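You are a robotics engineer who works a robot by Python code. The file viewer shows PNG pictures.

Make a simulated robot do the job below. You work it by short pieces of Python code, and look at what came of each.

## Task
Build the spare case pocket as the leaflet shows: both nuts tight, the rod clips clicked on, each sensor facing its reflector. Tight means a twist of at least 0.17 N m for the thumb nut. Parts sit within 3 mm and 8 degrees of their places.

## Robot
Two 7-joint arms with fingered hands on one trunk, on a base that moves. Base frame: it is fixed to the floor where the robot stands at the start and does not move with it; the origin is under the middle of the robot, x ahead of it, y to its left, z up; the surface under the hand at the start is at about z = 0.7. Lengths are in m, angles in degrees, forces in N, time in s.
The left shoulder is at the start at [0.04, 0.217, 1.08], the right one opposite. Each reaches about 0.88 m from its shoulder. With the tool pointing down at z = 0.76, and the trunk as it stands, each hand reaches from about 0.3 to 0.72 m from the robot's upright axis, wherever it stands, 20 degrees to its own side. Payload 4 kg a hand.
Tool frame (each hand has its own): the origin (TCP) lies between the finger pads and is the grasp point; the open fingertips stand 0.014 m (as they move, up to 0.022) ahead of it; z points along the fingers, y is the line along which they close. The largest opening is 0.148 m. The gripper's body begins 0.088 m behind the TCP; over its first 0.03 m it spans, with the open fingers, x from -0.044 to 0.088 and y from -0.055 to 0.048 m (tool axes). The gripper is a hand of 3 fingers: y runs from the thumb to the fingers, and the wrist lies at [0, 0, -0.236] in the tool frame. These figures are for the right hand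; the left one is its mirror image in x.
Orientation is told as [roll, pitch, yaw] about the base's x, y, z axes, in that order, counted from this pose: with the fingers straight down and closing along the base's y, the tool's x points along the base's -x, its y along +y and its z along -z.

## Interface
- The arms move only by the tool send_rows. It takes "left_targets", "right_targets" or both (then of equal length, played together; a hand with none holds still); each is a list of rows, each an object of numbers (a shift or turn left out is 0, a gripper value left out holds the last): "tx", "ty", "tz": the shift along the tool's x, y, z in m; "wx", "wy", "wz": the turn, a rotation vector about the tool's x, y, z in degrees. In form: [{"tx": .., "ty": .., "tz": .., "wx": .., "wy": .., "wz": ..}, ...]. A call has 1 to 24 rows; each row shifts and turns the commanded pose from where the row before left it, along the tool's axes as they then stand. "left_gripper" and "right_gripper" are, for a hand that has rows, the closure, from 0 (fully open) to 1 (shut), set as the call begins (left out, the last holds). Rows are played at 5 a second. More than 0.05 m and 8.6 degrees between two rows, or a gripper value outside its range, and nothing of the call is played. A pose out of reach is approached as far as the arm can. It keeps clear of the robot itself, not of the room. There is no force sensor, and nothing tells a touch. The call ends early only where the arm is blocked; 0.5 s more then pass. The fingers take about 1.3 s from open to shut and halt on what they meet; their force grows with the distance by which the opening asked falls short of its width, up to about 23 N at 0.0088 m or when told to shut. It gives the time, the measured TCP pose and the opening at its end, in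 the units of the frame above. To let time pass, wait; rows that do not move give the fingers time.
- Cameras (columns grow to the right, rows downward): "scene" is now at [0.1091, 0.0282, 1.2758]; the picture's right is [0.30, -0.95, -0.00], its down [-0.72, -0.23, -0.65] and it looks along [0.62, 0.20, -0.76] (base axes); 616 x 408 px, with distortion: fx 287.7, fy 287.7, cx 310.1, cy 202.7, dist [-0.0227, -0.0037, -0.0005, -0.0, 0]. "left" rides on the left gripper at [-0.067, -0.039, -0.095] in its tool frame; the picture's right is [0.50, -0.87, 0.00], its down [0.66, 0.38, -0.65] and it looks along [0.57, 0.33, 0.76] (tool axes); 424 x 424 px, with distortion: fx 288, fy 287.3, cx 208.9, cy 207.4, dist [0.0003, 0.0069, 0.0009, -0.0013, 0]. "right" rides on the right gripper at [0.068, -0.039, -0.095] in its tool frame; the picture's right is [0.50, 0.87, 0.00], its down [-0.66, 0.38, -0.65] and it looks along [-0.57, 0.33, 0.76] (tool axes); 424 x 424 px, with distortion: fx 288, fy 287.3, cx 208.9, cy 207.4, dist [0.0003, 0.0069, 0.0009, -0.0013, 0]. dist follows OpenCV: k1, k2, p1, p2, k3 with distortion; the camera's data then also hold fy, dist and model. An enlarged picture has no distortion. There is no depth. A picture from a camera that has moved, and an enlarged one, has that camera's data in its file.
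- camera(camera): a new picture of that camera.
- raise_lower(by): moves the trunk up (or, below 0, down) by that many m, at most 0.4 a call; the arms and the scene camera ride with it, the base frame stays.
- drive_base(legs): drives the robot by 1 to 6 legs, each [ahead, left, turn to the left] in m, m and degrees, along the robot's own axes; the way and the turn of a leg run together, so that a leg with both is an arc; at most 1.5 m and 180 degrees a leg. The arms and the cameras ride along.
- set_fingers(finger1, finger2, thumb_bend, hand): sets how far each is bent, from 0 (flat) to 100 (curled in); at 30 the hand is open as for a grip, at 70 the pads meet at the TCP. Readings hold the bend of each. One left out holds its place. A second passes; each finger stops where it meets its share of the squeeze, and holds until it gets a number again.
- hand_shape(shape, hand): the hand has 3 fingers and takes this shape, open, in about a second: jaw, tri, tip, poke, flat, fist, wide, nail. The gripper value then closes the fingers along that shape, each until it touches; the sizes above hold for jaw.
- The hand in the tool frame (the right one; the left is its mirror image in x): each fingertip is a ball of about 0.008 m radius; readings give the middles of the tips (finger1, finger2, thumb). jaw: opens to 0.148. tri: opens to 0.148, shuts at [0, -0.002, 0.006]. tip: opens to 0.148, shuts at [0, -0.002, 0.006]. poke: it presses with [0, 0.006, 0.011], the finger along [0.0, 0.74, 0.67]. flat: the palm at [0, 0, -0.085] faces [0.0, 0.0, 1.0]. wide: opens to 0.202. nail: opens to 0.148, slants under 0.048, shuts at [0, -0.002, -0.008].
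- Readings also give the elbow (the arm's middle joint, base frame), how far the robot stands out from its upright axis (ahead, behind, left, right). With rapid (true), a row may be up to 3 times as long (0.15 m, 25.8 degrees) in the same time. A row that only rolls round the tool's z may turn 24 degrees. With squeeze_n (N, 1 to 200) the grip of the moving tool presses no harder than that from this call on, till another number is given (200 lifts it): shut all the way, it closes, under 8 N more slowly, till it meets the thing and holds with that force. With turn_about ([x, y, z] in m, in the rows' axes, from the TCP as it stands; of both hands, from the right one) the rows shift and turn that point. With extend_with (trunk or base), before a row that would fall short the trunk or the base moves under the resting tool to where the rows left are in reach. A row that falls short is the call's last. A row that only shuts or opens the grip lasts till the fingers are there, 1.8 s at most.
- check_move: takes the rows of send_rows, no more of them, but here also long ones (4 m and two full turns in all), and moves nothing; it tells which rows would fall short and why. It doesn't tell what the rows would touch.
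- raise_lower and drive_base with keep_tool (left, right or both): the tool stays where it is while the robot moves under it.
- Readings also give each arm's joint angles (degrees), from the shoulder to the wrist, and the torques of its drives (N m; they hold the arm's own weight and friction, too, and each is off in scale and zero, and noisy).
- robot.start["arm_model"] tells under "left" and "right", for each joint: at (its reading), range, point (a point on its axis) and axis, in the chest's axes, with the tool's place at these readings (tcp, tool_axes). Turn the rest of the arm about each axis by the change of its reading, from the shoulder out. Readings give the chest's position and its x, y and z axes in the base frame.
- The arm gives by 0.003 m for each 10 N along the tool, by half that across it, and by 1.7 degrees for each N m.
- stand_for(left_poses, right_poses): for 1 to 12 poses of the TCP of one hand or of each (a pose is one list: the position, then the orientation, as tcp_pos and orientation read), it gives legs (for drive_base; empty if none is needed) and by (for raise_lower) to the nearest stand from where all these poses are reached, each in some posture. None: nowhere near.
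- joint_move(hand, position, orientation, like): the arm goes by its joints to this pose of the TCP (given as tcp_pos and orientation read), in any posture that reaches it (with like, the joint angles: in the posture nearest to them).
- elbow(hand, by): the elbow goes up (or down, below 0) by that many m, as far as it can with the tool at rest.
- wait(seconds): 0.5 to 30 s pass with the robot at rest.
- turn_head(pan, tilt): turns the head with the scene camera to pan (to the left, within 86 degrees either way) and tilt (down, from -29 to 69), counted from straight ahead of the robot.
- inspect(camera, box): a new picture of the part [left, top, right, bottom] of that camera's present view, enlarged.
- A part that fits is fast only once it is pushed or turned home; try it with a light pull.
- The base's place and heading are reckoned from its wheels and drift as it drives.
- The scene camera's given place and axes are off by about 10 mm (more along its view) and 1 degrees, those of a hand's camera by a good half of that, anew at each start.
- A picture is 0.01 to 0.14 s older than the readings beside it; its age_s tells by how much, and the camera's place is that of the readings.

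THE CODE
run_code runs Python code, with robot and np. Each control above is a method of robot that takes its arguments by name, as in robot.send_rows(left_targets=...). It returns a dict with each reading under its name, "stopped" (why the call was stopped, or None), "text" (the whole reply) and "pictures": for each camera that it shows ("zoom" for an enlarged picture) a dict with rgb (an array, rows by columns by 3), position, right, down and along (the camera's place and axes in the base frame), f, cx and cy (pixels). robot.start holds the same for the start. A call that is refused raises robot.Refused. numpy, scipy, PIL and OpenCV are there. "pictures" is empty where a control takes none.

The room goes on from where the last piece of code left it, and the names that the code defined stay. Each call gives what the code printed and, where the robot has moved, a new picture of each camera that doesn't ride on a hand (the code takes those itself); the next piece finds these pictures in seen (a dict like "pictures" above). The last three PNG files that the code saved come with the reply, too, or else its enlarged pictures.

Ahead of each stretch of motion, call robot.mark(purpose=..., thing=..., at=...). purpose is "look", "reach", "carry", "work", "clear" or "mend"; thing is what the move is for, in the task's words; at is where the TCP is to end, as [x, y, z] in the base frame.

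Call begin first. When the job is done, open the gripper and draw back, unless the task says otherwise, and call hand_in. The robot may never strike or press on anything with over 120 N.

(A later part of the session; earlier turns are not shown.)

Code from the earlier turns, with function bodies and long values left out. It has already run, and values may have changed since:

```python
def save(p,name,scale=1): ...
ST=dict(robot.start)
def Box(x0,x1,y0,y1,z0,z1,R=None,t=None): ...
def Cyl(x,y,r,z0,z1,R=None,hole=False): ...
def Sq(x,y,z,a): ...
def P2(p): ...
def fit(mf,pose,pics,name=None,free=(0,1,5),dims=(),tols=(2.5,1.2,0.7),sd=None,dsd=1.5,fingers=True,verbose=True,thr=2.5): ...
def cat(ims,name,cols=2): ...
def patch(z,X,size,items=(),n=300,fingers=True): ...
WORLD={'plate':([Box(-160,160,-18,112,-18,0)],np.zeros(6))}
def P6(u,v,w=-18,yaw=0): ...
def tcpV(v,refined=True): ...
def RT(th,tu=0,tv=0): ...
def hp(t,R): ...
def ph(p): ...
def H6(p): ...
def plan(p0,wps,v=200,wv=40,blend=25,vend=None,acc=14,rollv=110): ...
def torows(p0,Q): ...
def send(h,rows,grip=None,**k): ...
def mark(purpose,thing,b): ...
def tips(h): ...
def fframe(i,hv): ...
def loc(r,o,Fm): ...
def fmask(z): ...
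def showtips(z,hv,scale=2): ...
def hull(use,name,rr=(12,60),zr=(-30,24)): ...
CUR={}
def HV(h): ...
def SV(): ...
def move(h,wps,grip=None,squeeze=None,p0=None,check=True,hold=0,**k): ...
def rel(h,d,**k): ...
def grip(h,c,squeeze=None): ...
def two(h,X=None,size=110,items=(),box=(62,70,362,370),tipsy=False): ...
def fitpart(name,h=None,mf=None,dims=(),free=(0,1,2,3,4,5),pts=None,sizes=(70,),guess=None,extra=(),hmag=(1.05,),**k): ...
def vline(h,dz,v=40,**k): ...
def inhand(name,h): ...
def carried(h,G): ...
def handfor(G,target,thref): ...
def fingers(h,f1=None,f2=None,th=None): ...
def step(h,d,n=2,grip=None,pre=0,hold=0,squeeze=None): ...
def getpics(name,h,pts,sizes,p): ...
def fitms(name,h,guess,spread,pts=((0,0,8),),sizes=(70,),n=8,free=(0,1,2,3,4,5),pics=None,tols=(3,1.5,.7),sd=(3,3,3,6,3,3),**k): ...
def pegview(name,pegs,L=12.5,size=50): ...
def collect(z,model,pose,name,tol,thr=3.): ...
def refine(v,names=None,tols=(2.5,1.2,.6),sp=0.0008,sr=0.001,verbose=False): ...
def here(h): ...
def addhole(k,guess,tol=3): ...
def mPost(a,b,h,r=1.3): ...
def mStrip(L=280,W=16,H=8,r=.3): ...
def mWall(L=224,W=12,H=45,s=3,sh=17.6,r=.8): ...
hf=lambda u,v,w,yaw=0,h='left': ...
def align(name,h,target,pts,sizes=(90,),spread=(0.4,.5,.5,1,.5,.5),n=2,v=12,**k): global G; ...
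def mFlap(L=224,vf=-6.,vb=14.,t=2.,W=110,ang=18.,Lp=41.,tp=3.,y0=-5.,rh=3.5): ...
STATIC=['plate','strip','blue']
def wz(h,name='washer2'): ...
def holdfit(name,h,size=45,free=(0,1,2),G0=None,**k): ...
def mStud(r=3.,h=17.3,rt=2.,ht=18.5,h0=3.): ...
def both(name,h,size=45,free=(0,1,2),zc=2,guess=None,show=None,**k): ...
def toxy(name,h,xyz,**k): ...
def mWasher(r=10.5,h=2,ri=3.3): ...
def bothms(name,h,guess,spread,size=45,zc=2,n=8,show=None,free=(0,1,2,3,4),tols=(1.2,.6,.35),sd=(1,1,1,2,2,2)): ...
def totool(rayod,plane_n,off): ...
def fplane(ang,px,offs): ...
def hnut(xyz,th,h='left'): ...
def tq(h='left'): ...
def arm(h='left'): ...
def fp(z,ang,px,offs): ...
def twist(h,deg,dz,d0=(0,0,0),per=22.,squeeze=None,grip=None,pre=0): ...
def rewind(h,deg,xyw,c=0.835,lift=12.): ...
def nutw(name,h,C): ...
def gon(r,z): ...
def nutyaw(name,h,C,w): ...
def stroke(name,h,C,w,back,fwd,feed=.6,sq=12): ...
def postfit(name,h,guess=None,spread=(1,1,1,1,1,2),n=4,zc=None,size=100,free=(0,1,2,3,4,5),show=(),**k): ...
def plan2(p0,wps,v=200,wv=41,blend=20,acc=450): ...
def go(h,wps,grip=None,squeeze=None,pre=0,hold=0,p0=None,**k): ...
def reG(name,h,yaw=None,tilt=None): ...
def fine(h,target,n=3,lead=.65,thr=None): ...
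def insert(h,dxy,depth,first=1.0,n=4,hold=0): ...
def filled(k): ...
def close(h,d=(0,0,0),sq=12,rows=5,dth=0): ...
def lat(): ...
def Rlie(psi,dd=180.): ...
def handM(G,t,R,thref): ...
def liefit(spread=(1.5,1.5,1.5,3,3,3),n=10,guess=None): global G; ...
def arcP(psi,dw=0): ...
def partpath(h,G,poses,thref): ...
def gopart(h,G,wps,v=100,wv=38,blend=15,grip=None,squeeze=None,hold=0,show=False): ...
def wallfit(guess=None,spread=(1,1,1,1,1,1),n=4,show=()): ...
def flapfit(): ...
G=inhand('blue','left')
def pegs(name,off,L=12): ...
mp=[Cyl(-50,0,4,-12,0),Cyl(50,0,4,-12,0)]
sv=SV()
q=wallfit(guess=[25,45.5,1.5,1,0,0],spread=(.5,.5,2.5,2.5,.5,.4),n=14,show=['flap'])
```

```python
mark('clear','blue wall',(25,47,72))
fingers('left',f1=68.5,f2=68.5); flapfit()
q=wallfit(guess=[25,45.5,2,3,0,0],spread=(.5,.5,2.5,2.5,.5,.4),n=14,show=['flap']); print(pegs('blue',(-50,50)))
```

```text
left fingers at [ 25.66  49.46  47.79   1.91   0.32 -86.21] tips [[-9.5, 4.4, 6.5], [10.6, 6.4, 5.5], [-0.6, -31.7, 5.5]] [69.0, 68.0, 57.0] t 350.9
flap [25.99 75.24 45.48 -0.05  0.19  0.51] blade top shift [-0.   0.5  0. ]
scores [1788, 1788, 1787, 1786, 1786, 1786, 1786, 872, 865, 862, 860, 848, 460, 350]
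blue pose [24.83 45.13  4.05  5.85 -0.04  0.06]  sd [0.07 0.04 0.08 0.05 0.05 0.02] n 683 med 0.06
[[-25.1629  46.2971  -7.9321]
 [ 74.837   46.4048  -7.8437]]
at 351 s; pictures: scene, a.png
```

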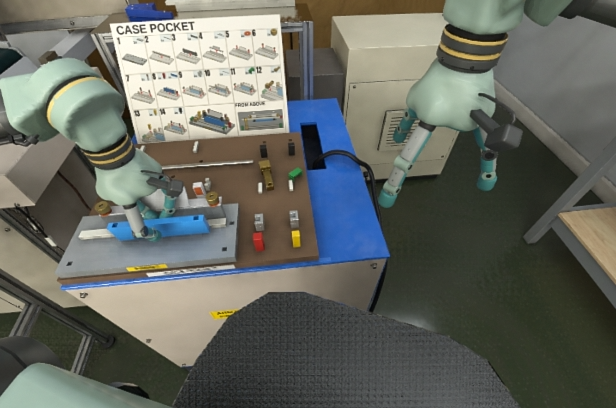

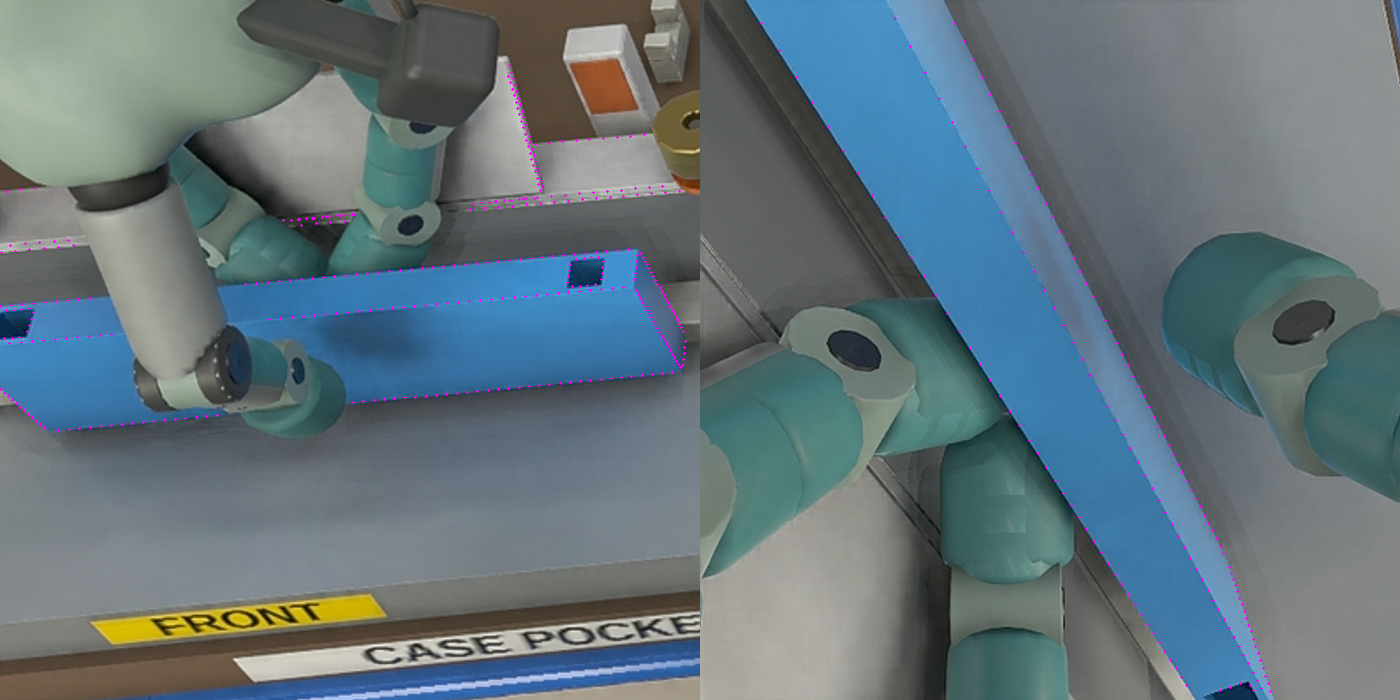

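```python
mark('work','blue wall',here('left')[:3])
fingers('left',th=64.5); flapfit()
q=wallfit(guess=[25,45.5,1.5,2,0,0],spread=(.5,.5,2.5,2.5,.5,.4),n=14,show=['flap']); print(pegs('blue',(-50,50)))
```

```text
left fingers at [ 25.28  49.11  46.97   1.88   0.36 -86.23] tips [[-5.8, 6.1, 4.1], [10.2, 6.1, 6.0], [0.6, -18.6, 6.1]] [70.0, 68.0, 64.0] t 352.4
flap [25.99 76.21 45.48 -0.88  0.19  0.54] blade top shift [-0.   2.  -0.1]
scores [1650, 1648, 1648, 1648, 1648, 1647, 1645, 818, 815, 813, 811, 803, 477, 465]
blue pose [24.91 45.11  3.07  4.36 -0.23  0.02]  sd [0.07 0.04 0.08 0.05 0.05 0.02] n 608 med 0.05
[[-25.0443  46.0164  -9.0988]
 [ 74.9549  46.0285  -8.6971]]
at 352 s; pictures: scene, a.png
```

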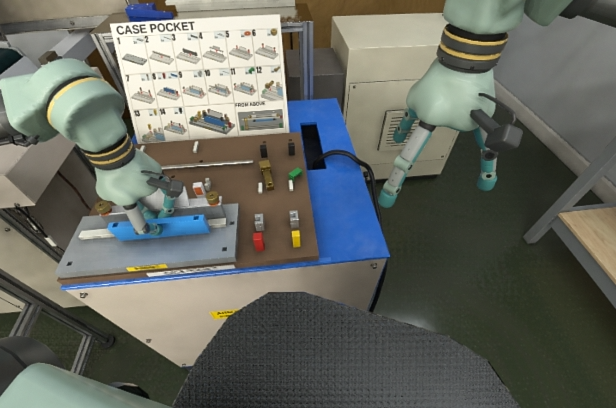

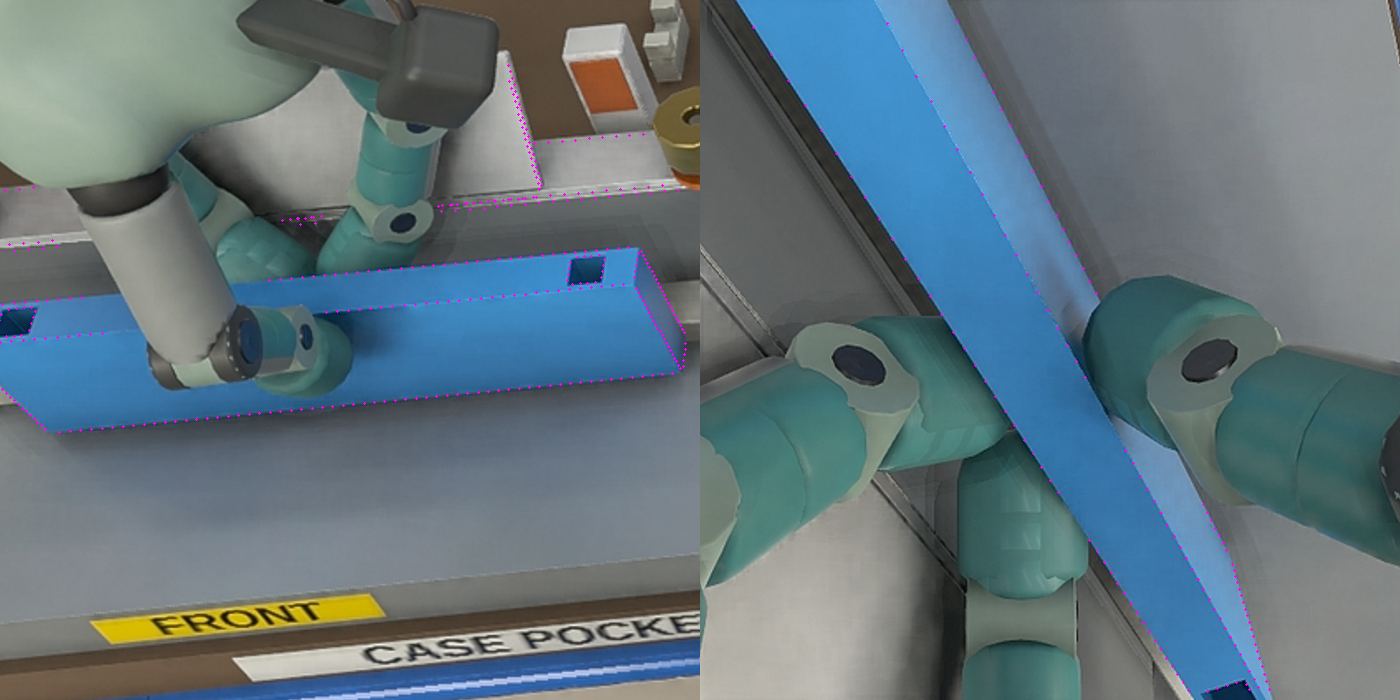

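```python
fingers('left',th=60)
p=here('left'); go('left',[(25,48.5,60,0,0,-88),(25,44,70,0,0,-90)],v=[45,45],blend=5); flapfit()
q=wallfit(guess=[25,45.3,2,3,0,0],spread=(.5,.5,2.5,2.5,.5,.4),n=14,show=['flap']); print(pegs('blue',(-50,50)))
```

```text
left fingers at [ 25.49  49.42  47.71   1.89   0.35 -86.19] tips [[-5.0, 4.3, 2.8], [10.3, 5.7, 6.6], [0.3, -26.6, 5.8]] [71.0, 68.0, 60.0] t 353.8
left 3 rows, at [ 23.52  43.57  68.63  -0.36  -0.08 -90.13] err [-1.48 -0.43 -1.37 -0.36 -0.08 -0.13] width 21.9 t 355.1 j [127.9, 81.8, -121.9, 129.5, -118.5, 111.1, -145.3] elbow [-229.  -83.  295.] tq [7.37, -8.89, 6.98, -0.58, 0.07, 0.05, -0.03] None
flap [25.99 74.95 45.48 -0.12  0.19  0.27] blade top shift [ 0.   0.3 -0. ]
scores [1669, 1668, 1668, 1667, 1667, 1667, 1666, 1665, 820, 812, 807, 802, 700, 601]
blue pose [25.03 45.55  0.39  0.15 -0.16 -0.02]  sd [0.07 0.04 0.09 0.05 0.05 0.02] n 614 med 0.04
[[-24.9372  45.5955 -11.7484]
 [ 75.0624  45.5621 -11.4628]]
at 355 s; pictures: scene, a.png
```

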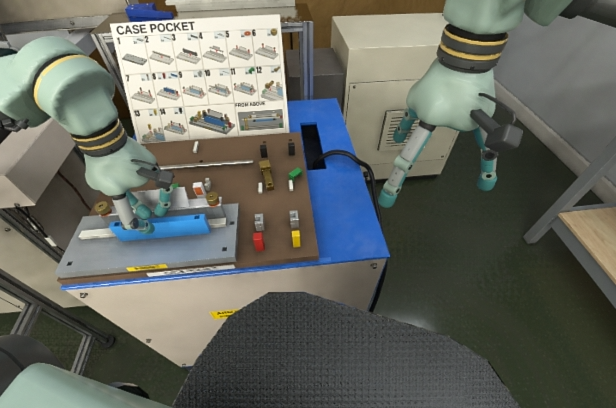

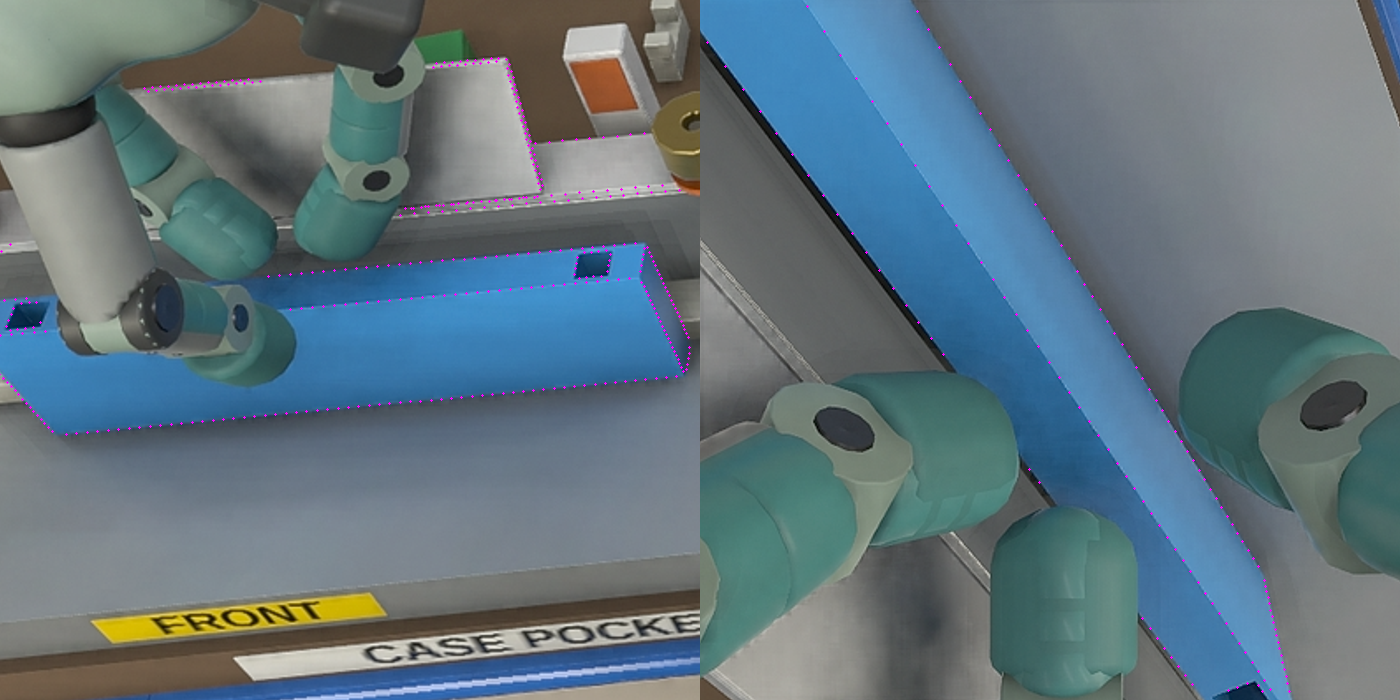

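```python
filled('rB1'); filled('rB2'); WORLD['blue']=(WORLD['blue'][0],P6(25,45.5,0.1)); WORLD['flap']=(WORLD['flap'][0],np.array([25.99,74.9,45.48,-.1,.19,.3]))
STATIC[:]=['plate','strip','flap']
mark('reach','red post',(204.25,5.8,20))
go('left',[(40,15,105,-70),(204.25,5.8,70,82),(204.25,5.8,42,90)],grip=0.784,v=[120,120,60],blend=[20,10])
print(WORLD['red'][0])
sv=SV(); hv=HV('left'); X=np.array([204.25,7.5,3]); pics=[sv.span(X,70),hv.span(X,65)]
q,d=fit(lambda a,b,h:mPost(a,b,h,0.8),P6(204.25,7.46),pics,'red',free=(0,1,5),dims=(16,16,40),tols=(3,1.5,.7,.4))
cat([patch(z,X,70,[('red',mPost(*d,.8),q)],620) for z in pics],'a.png')
X=np.array([25,45.5,20]); pics=[sv.span(X,190),hv.span(X+[50,0,0],110)]; qb,_=fit(*WORLD['blue'],pics,'blue',free=(0,1,2,3,4,5),tols=(2,1,.5)); save(hv.full,'b.png',2)
```

```text
left 24 rows, at [204.82   5.75  41.18   0.1    0.34  90.  ] err [ 0.57 -0.05 -0.82  0.1   0.34  0.  ] width 32.3 t 360.3 j [98.1, 51.1, -96.3, 132.5, -119.6, 105.3, 72.4] elbow [-69.  47. 295.] tq [13.1, -0.99, 6.77, 0.05, -0.13, 0.01, 0.02] None
[{'k': 'b', 'r': np.float64(1.5052473297209266), 'lo': array([-7.9937, -7.9393,  0.    ]), 'hi': array([ 7.9937,  7.9393, 40.0062]), 'R': array([[1., 0., 0.],
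       [0., 1., 0.],
       [0., 0., 1.]]), 't': array([0., 0., 0.])}]
red pose [204.11   7.43 -18.     0.     0.     2.63] dims [15.68 15.08 39.99] sd [0.04 0.04 0.29 0.07 0.07 0.1 ] n 189 med 0.15
blue pose [24.22 46.5  -0.8  -0.02  0.07  0.01]  sd [0.72 1.11 1.   0.42 0.25 0.23] n 225 med 0.10
at 360 s; pictures: scene, a.png, b.png
```

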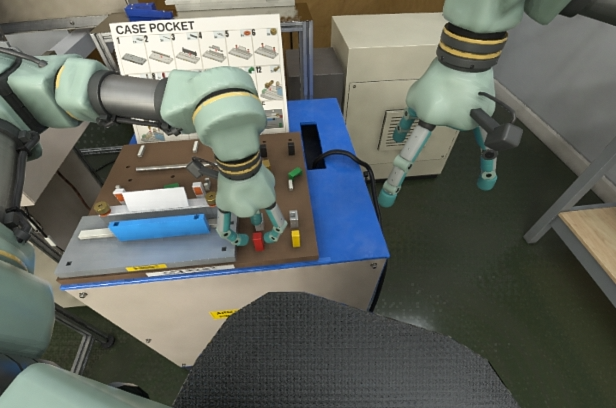

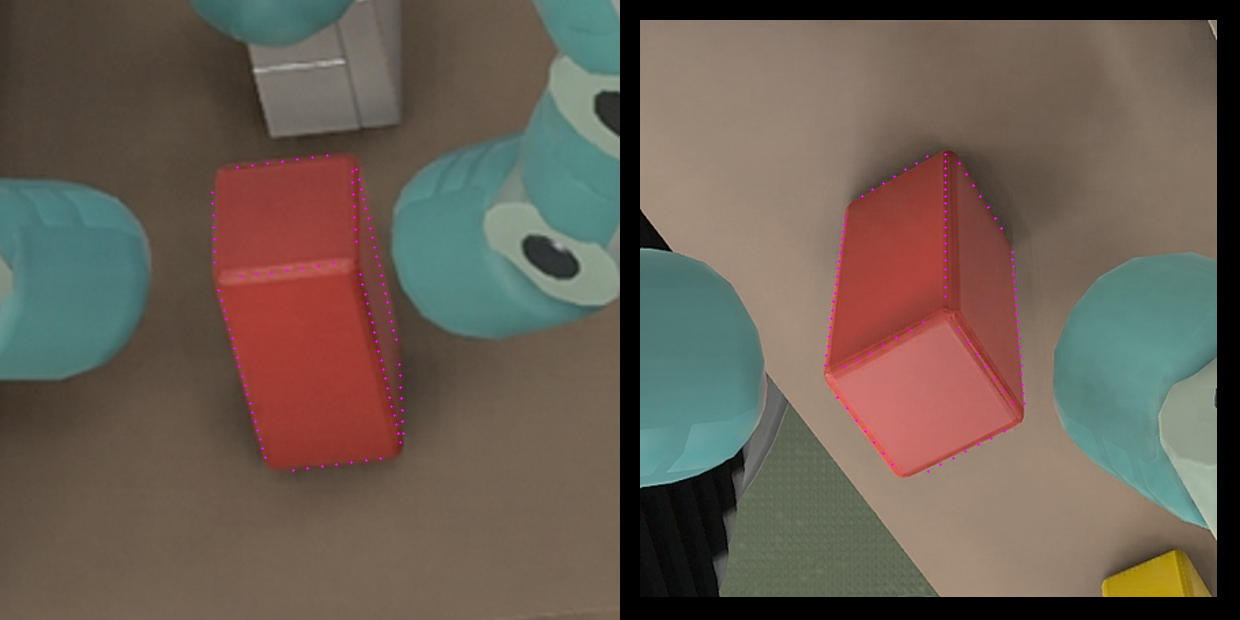

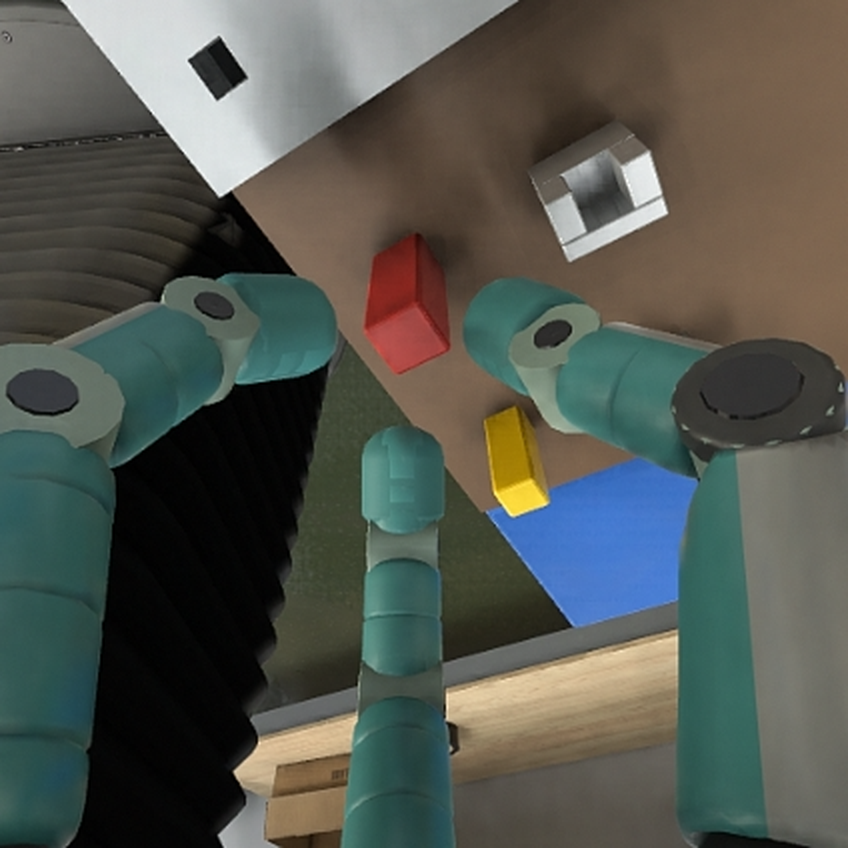

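```python
mRed=mPost(16,16,40,1.2)+[Box(-4,4,-4,4,-12,0,r=.5)]; WORLD['red']=(mRed,P6(204.2,7.45))
go('left',[(204.2,5.8,19.8,90)],v=45)
def pinch(h,c,d=(0,0,0),sq=12,rows=5,dth=0):
    p=here(h); d=np.r_[d,0,0,dth]; send(h,torows(p,np.array([p+d*.7,p+d]))+[{}]*(rows-2),c,squeeze_n=sq); q=here(h)
    print('pinched at',np.round(q,2),'width %.1f'%(ST[h+'_width']*1e3),'r',np.round(np.hypot(*tips(h)[:,:2].T),1),'tips',np.round(tips(h),1).tolist(),'t',ST['time']); return q
def intips(name,h='left'):
    th_,Rh_=tcpV(HV(h)); tp,Rp=P2(WORLD[name][1]); print('tips in part frame',np.round((tips(h)@Rh_.T+th_-tp)@Rp,1).tolist())
p=here('left'); d=np.array([204.2,5.8])-p[:2]
p=pinch('left',0.926,np.r_[d*(np.abs(d)>.5),0])
q=postfit('red','left',size=70,spread=(.7,.7,.7,2,2,3),n=8); intips('red'); G=inhand('red','left'); print(G[0])
```

```text
left 3 rows, at [204.81   6.12  21.15  -0.04  -0.21  89.96] err [ 0.61  0.32  1.35 -0.04 -0.21 -0.04] width 32.3 t 361.3 j [95.6, 51.4, -98.2, 132.8, -122.1, 102.0, 73.9] elbow [-73.  45. 285.] tq [12.85, -0.96, 6.59, 0.11, -0.13, 0.03, 0.04] None
pinched at [204.4    6.16  20.6   -0.06  -0.21  89.94] width 21.5 r [15.7 14.2 14.7] tips [[-13.3, 8.4, 4.0], [12.2, 7.3, 4.4], [-0.4, -14.7, 4.3]] t 363.3
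scores [435, 429, 428, 428, 417, 412, 342, 327]
red pose [204.56   8.01 -16.44  -0.46  -1.51  -2.5 ]  sd [0.06 0.06 0.07 0.15 0.11 0.33] n 107 med 0.10
tips in part frame [[-12.1, -11.0, 33.3], [13.3, -8.9, 32.3], [-0.2, 12.6, 32.8]]
[ 0.022  -1.8883 37.0405]
at 363 s; pictures: scene, a.png
```

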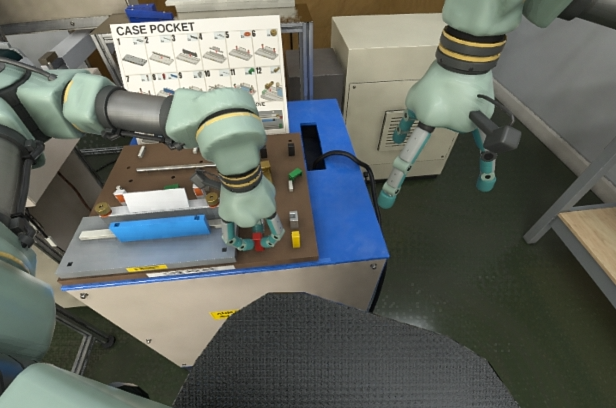

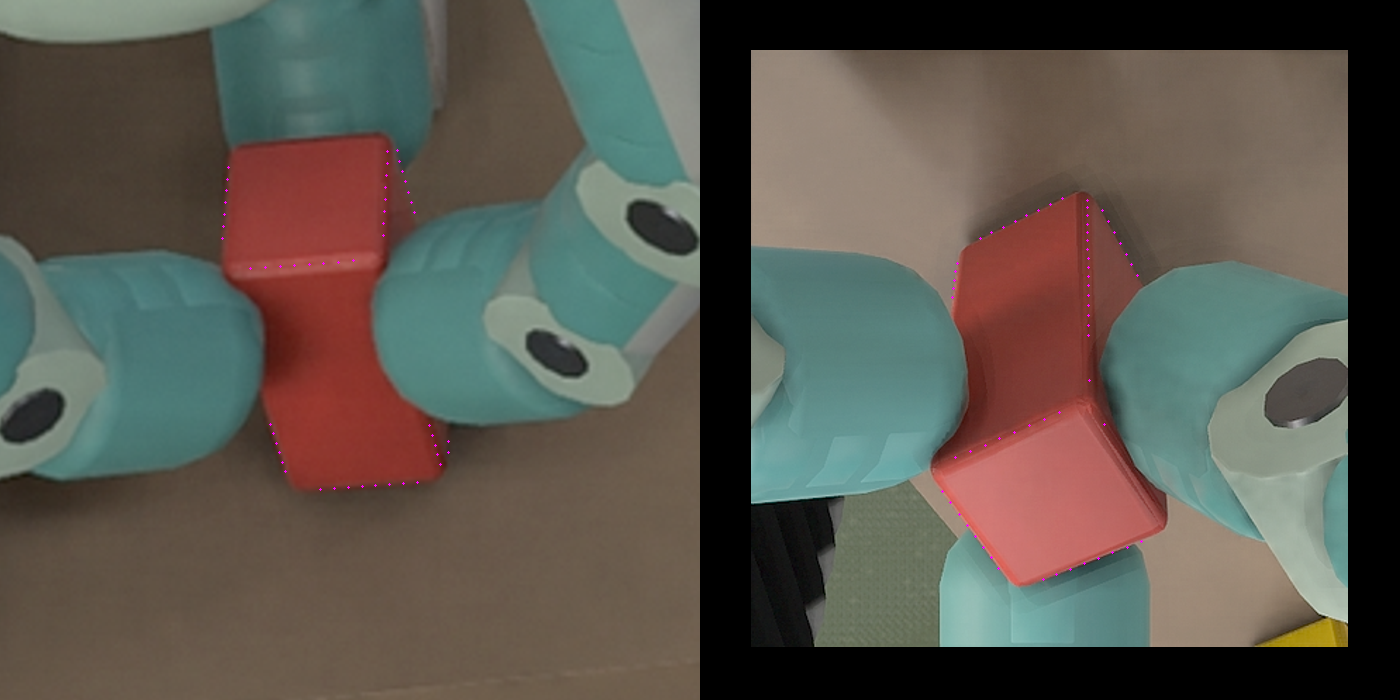

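```python
mark('carry','red post',(150,58,37))
q0=WORLD['red'][1]
gopart('left',G,[np.r_[q0[:2],24,q0[3:]],[162,52,26,0,0,0],[150,60,22,0,0,0],[150,60,14.8,0,0,0]],v=[55,110,60,30],blend=[12,8,4]); print(np.round(tips('left'),1).tolist())
q=postfit('red','left',guess=carried('left',G),size=75,zc=12,spread=(1,1,.7,2,2,3),n=12); print(carried('left',G)); intips('red'); G=inhand('red','left')
def holeview(name,xy,w=0,size=36):
    X=np.r_[xy,w+4]; its=[(name,*WORLD[name]),('h',[Sq(*xy,w,8.6)],np.zeros(6))]
    cat([patch(v.span(X,size+6),X,size,its,620) for v in (SV(),HV('left'))],'b.png'); tp,Rp=P2(WORLD[name][1]); print('peg tip',np.round(tp+Rp@[0,0,-12],2))
holeview('red',(150,60))
```

```text
left 9 rows, at [150.61  57.31  51.53   0.44   1.33  92.61] err [-0.3  -0.58 -0.29  0.1   0.01  0.17] width 21.6 t 365.5 j [101.9, 60.1, -99.8, 125.9, -119.6, 107.0, 58.2] elbow [-120.   20.  304.] tq [12.19, -2.61, 6.98, -0.05, -0.16, -0.04, 0.06] None
[[-13.3, 8.4, 4.0], [12.2, 7.3, 4.4], [-0.4, -14.7, 4.3]]
scores [376, 374, 372, 372, 371, 371, 369, 368, 364, 361, 354, 354]
red pose [149.28  60.19  14.52   1.52   0.48   0.79]  sd [0.06 0.11 0.07 0.2  0.11 0.45] n 93 med 0.10
[149.6883  59.4774  14.5156   0.1006   0.0136   0.1685]
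tips in part frame [[-12.1, -10.8, 33.4], [13.3, -8.9, 32.6], [0.1, 12.7, 32.5]]
peg tip [149.18  60.51   2.53]
at 366 s; pictures: scene, a.png, b.png
```

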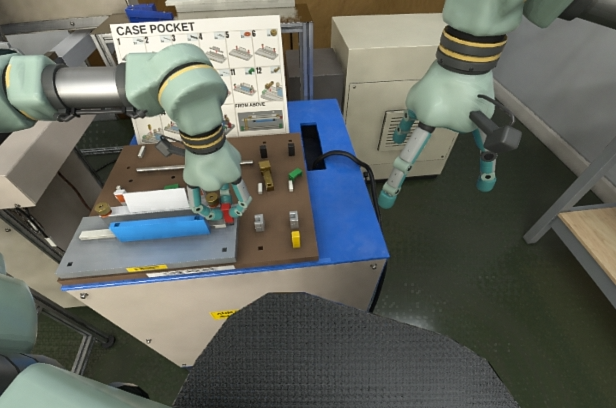

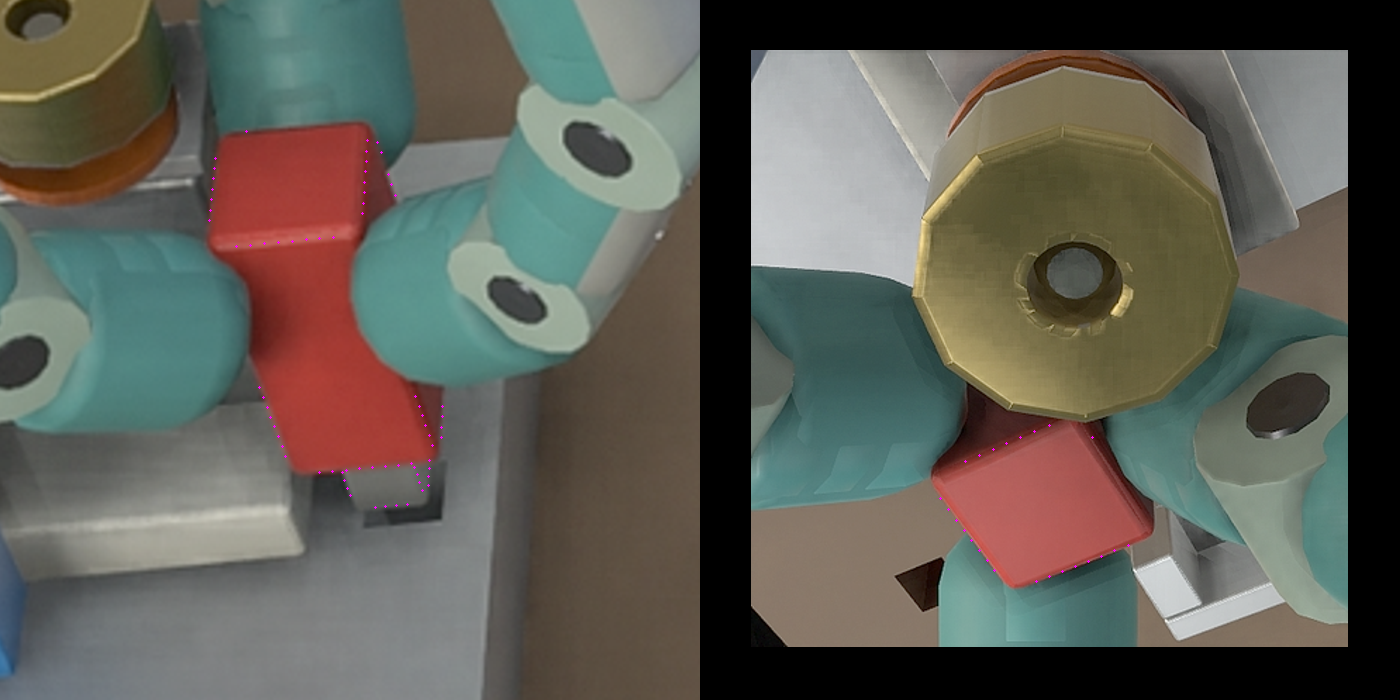

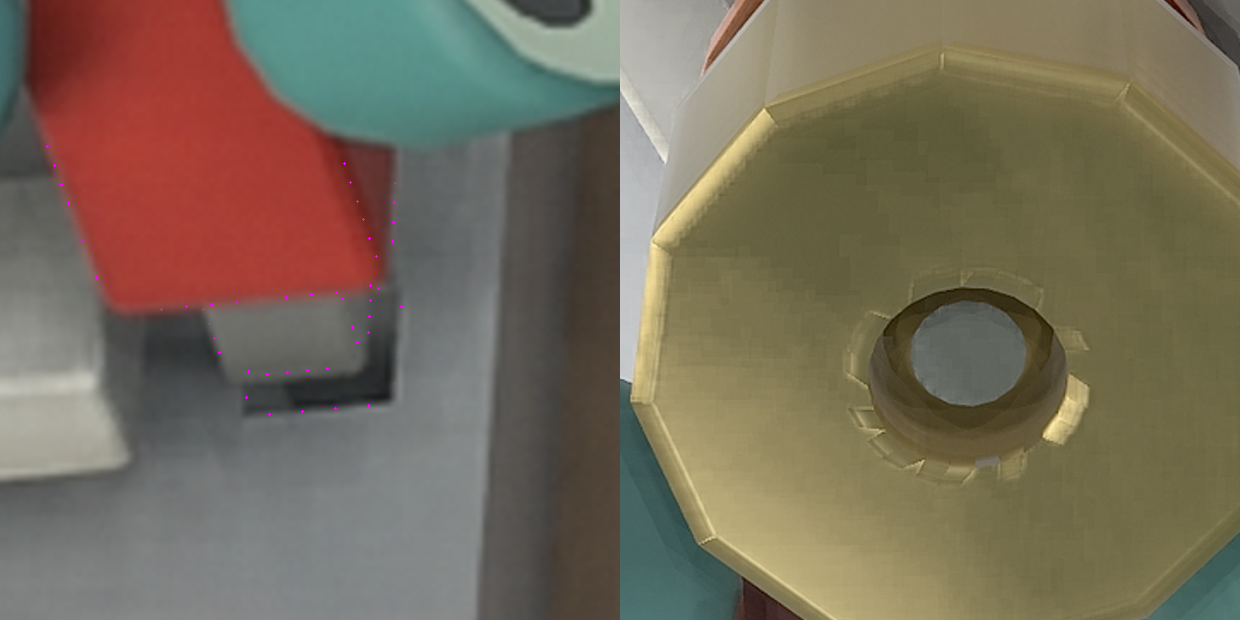

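```python
fine('left',[150,59.95,13.2,0.3,0.1,0.2],n=2)
q=postfit('red','left',guess=carried('left',G),size=75,zc=12,spread=(.5,.5,.5,.7,.7,1),n=5); print(carried('left',G)); G=inhand('red','left'); holeview('red',(150,60))
```

```text
fine [ 0.45  0.54 -1.26 -1.21 -0.37 -0.6 ] err [-0.04  0.75  0.45  0.21 -0.06 -0.03] chest [0.1243, -0.2132, 0.9998] tq [12.27, -2.71, 6.43, -0.55, 0.01, 0.22, -0.03]
scores [363, 363, 354, 353, 353]
red pose [149.94  60.9   13.54   0.59   0.48  -0.01]  sd [0.06 0.11 0.06 0.19 0.11 0.47] n 90 med 0.11
[150.002   60.8434  13.6617   0.5136   0.0412   0.1664]
peg tip [149.84  61.02   1.54]
at 366 s; pictures: scene, a.png, b.png
```

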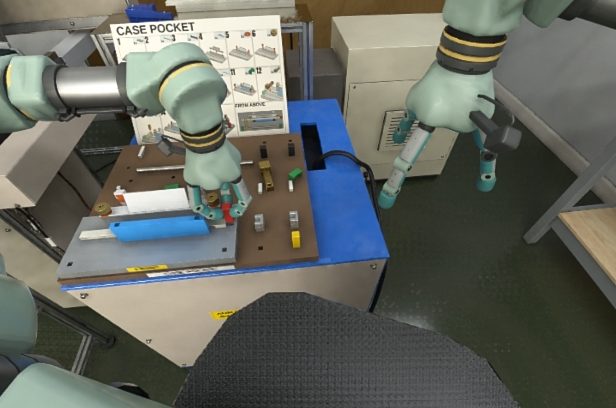

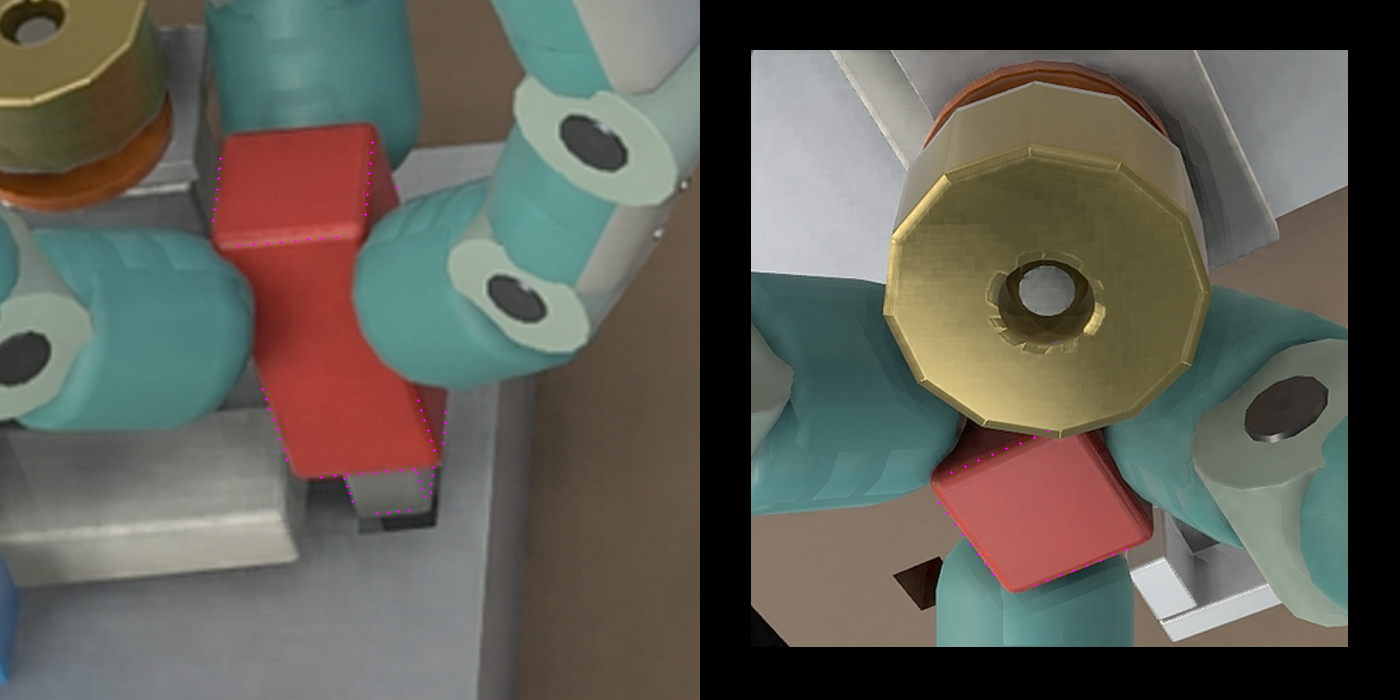

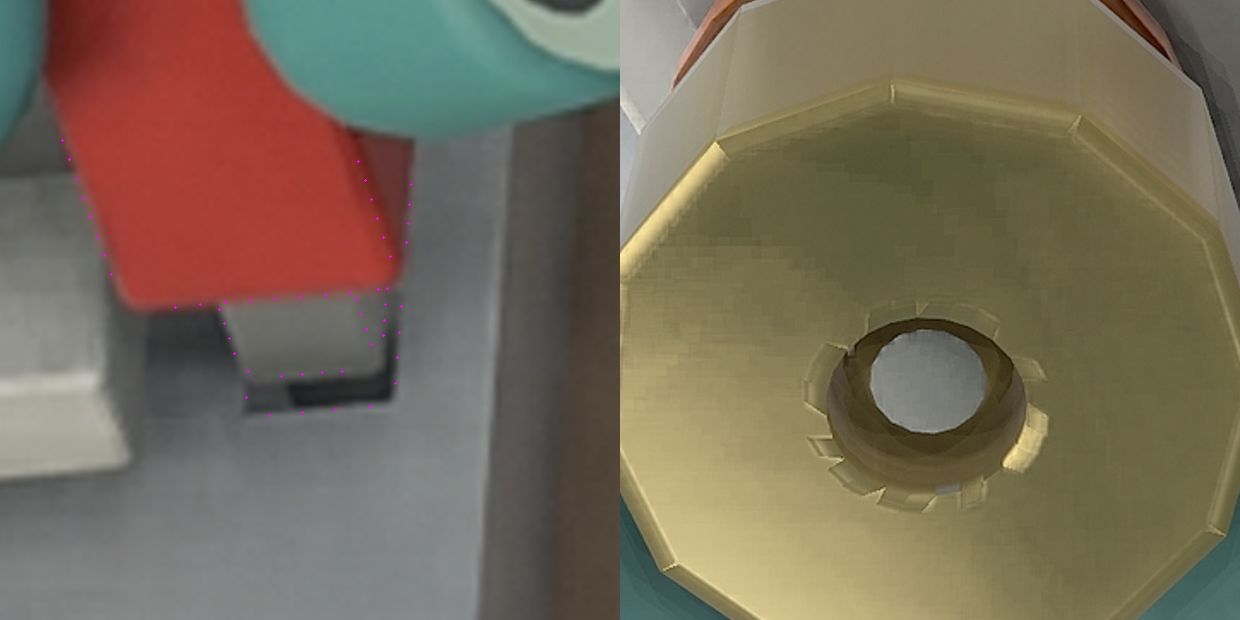

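```python
mark('work','red post',(150,58,37))
insert('left',(.15,-1.1),5.0,first=.6,n=2)
q=postfit('red','left',guess=carried('left',G),size=75,zc=14,spread=(.5,.5,1.5,.7,.7,1),n=6); print(carried('left',G)); holeview('red',(150,60))
```

```text
insert moved [ 0.   -1.46 -2.28  0.03  0.01  0.03] of (0.15, -1.1) 5.0 tips [[-13.3, 8.4, 4.0], [12.2, 7.3, 4.4], [-0.4, -14.7, 4.3]] chest [0.124, -0.2134, 0.9999] tq [10.95, -1.89, 5.62, -0.1, -0.15, -0.03, -0.07] None
scores [317, 308, 308, 303, 294, 292]
red pose [149.76  59.1   11.82  -0.06   0.75   0.06]  sd [0.06 0.12 0.07 0.23 0.12 0.52] n 84 med 0.13
[149.9368  59.4528  11.2542   0.6162   0.4876   0.0145]
peg tip [149.61  59.08  -0.18]
at 367 s; pictures: scene, a.png, b.png
```

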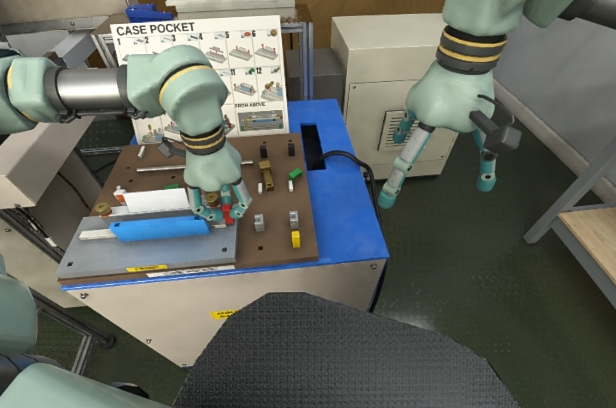

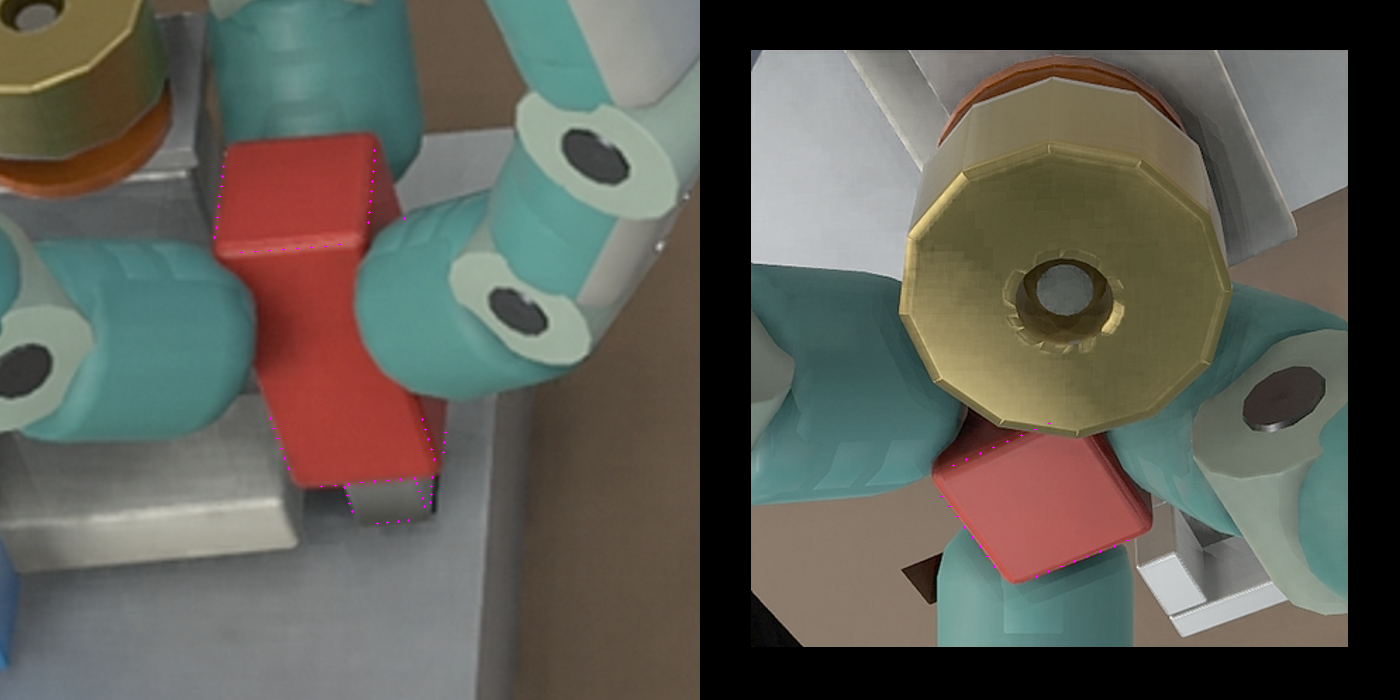

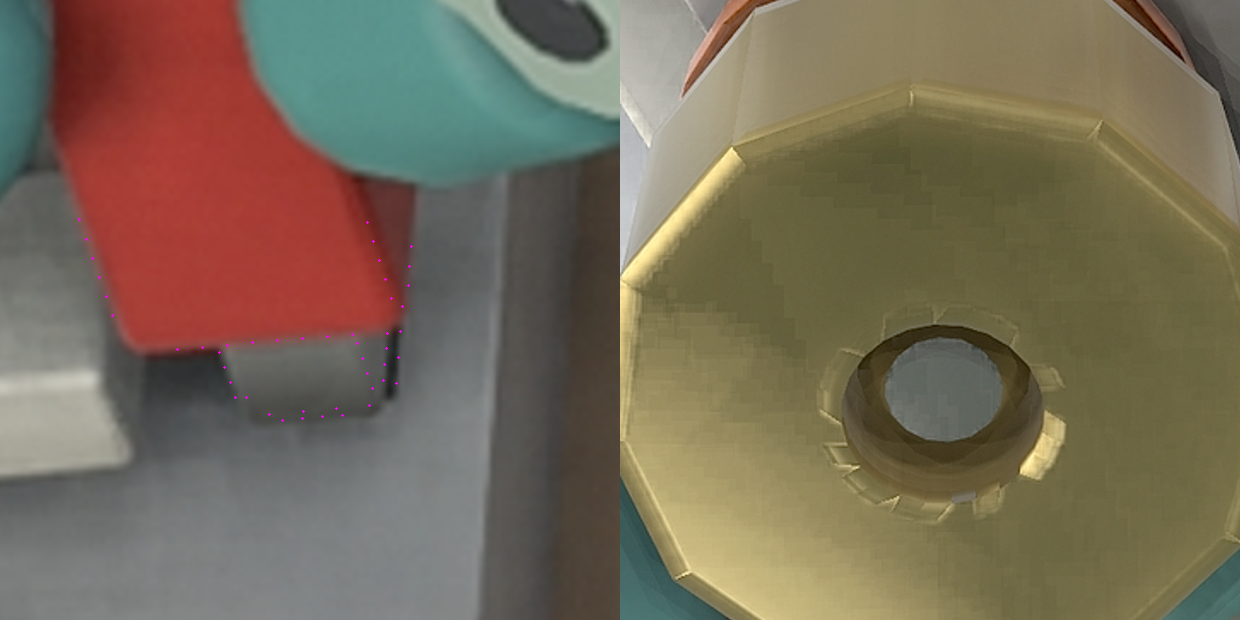

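```python
p=here('left')
Q=np.array([p+[0,.1,2.6,0,0,0],p+[.3,.75,2.9,0,0,0],p+[.3,.8,2.4,0,0,0]]); send('left',torows(p,Q)); print(here('left')-p)
q=postfit('red','left',guess=carried('left',G),size=75,zc=14,spread=(.5,.5,1,.7,.7,1),n=6); print(carried('left',G)); holeview('red',(150,60))
```

```text
[ 0.1495  1.3975 -0.39   -0.1431  0.0891  0.1504]
scores [292, 288, 283, 281, 280, 280]
red pose [149.44  60.62  10.95   0.3    0.93  -0.7 ]  sd [0.08 0.13 0.07 0.22 0.14 0.54] n 77 med 0.12
[150.0214  60.7561  10.8604   0.4742   0.5797   0.1645]
peg tip [149.24  60.68  -1.05]
at 368 s; pictures: scene, a.png, b.png
```

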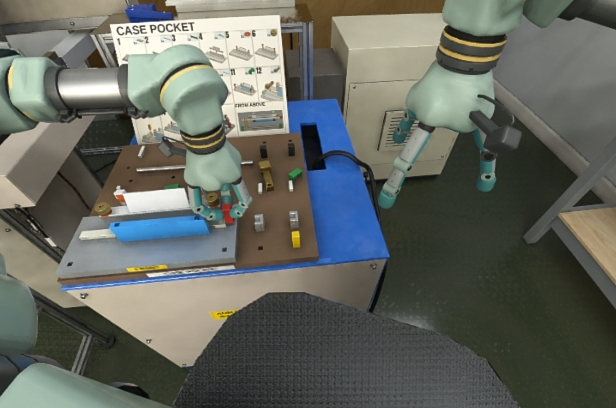

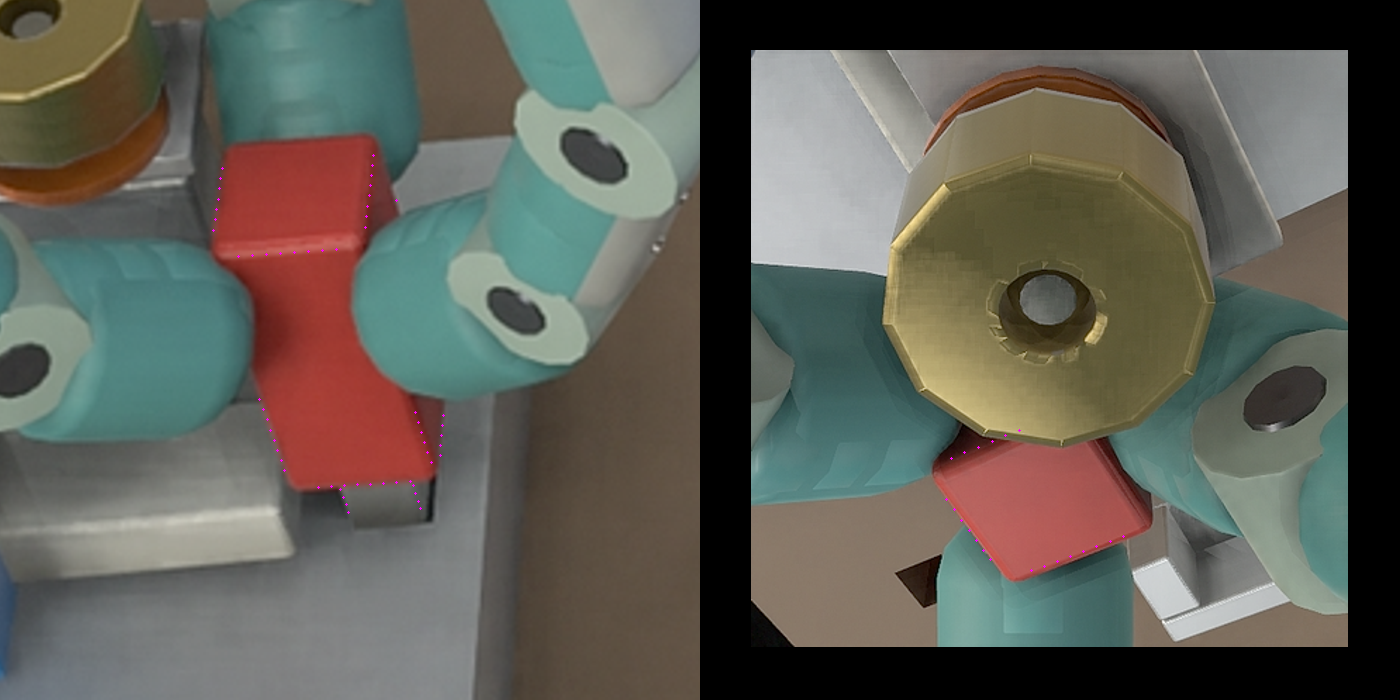

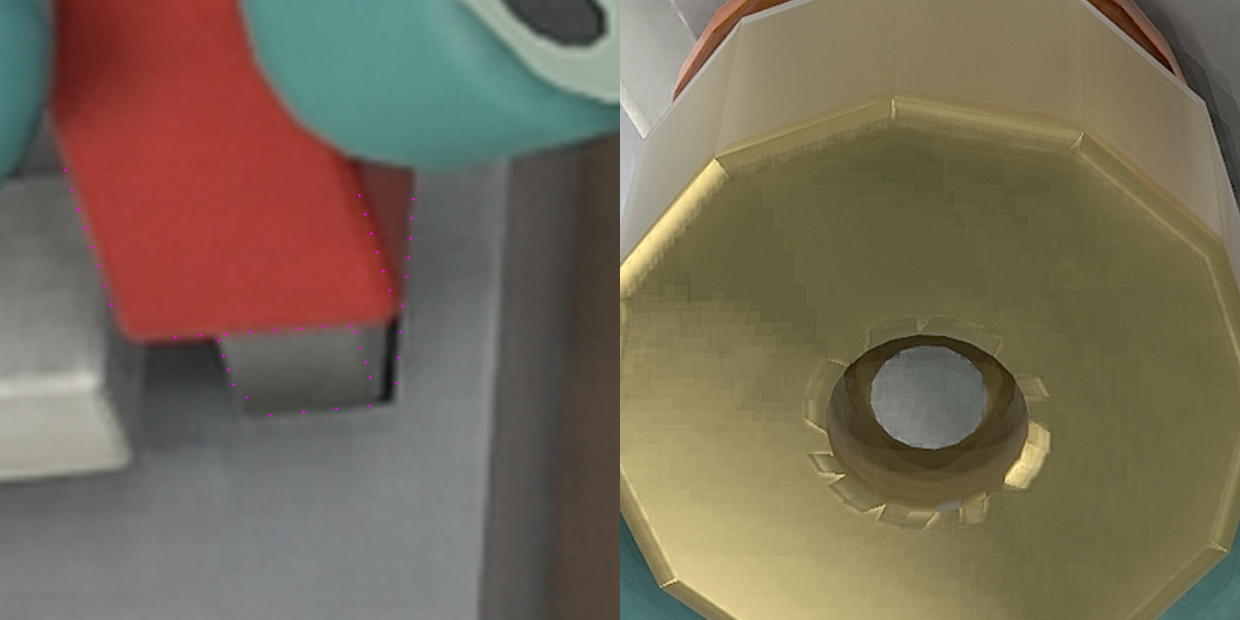

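```python
step('left',(.2,-.2,-11.6),n=4); print(tq(),np.round(tips('left'),1).tolist())
q=postfit('red','left',guess=[150,60,.5,0,0,0],size=75,zc=18,spread=(.5,.5,1.5,.7,.7,1),n=6); print(carried('left',G)); holeview('red',(150,60))
```

```text
left step [  0.2  -0.2 -11.6   0.    0.    0. ] at [151.15  58.04  36.8   -0.62   0.96  91.98] moved [ -0.02  -0.5  -11.25   0.05  -0.04  -0.17] width 22.1 t 369.5
[12.34, -1.57, 6.84, -0.04, 0.04, 0.09, -0.01] [[-13.3, 8.4, 4.0], [12.2, 7.3, 4.4], [-0.4, -14.7, 4.3]]
scores [244, 244, 243, 242, 241, 239]
red pose [149.71  60.47  -0.09   1.09   0.94   0.62]  sd [0.12 0.12 0.07 0.2  0.21 0.63] n 62 med 0.11
[150.0325  60.293   -0.3852   0.5253   0.5349  -0.01  ]
peg tip [149.52  60.7  -12.09]
at 369 s; pictures: scene, a.png, b.png
```

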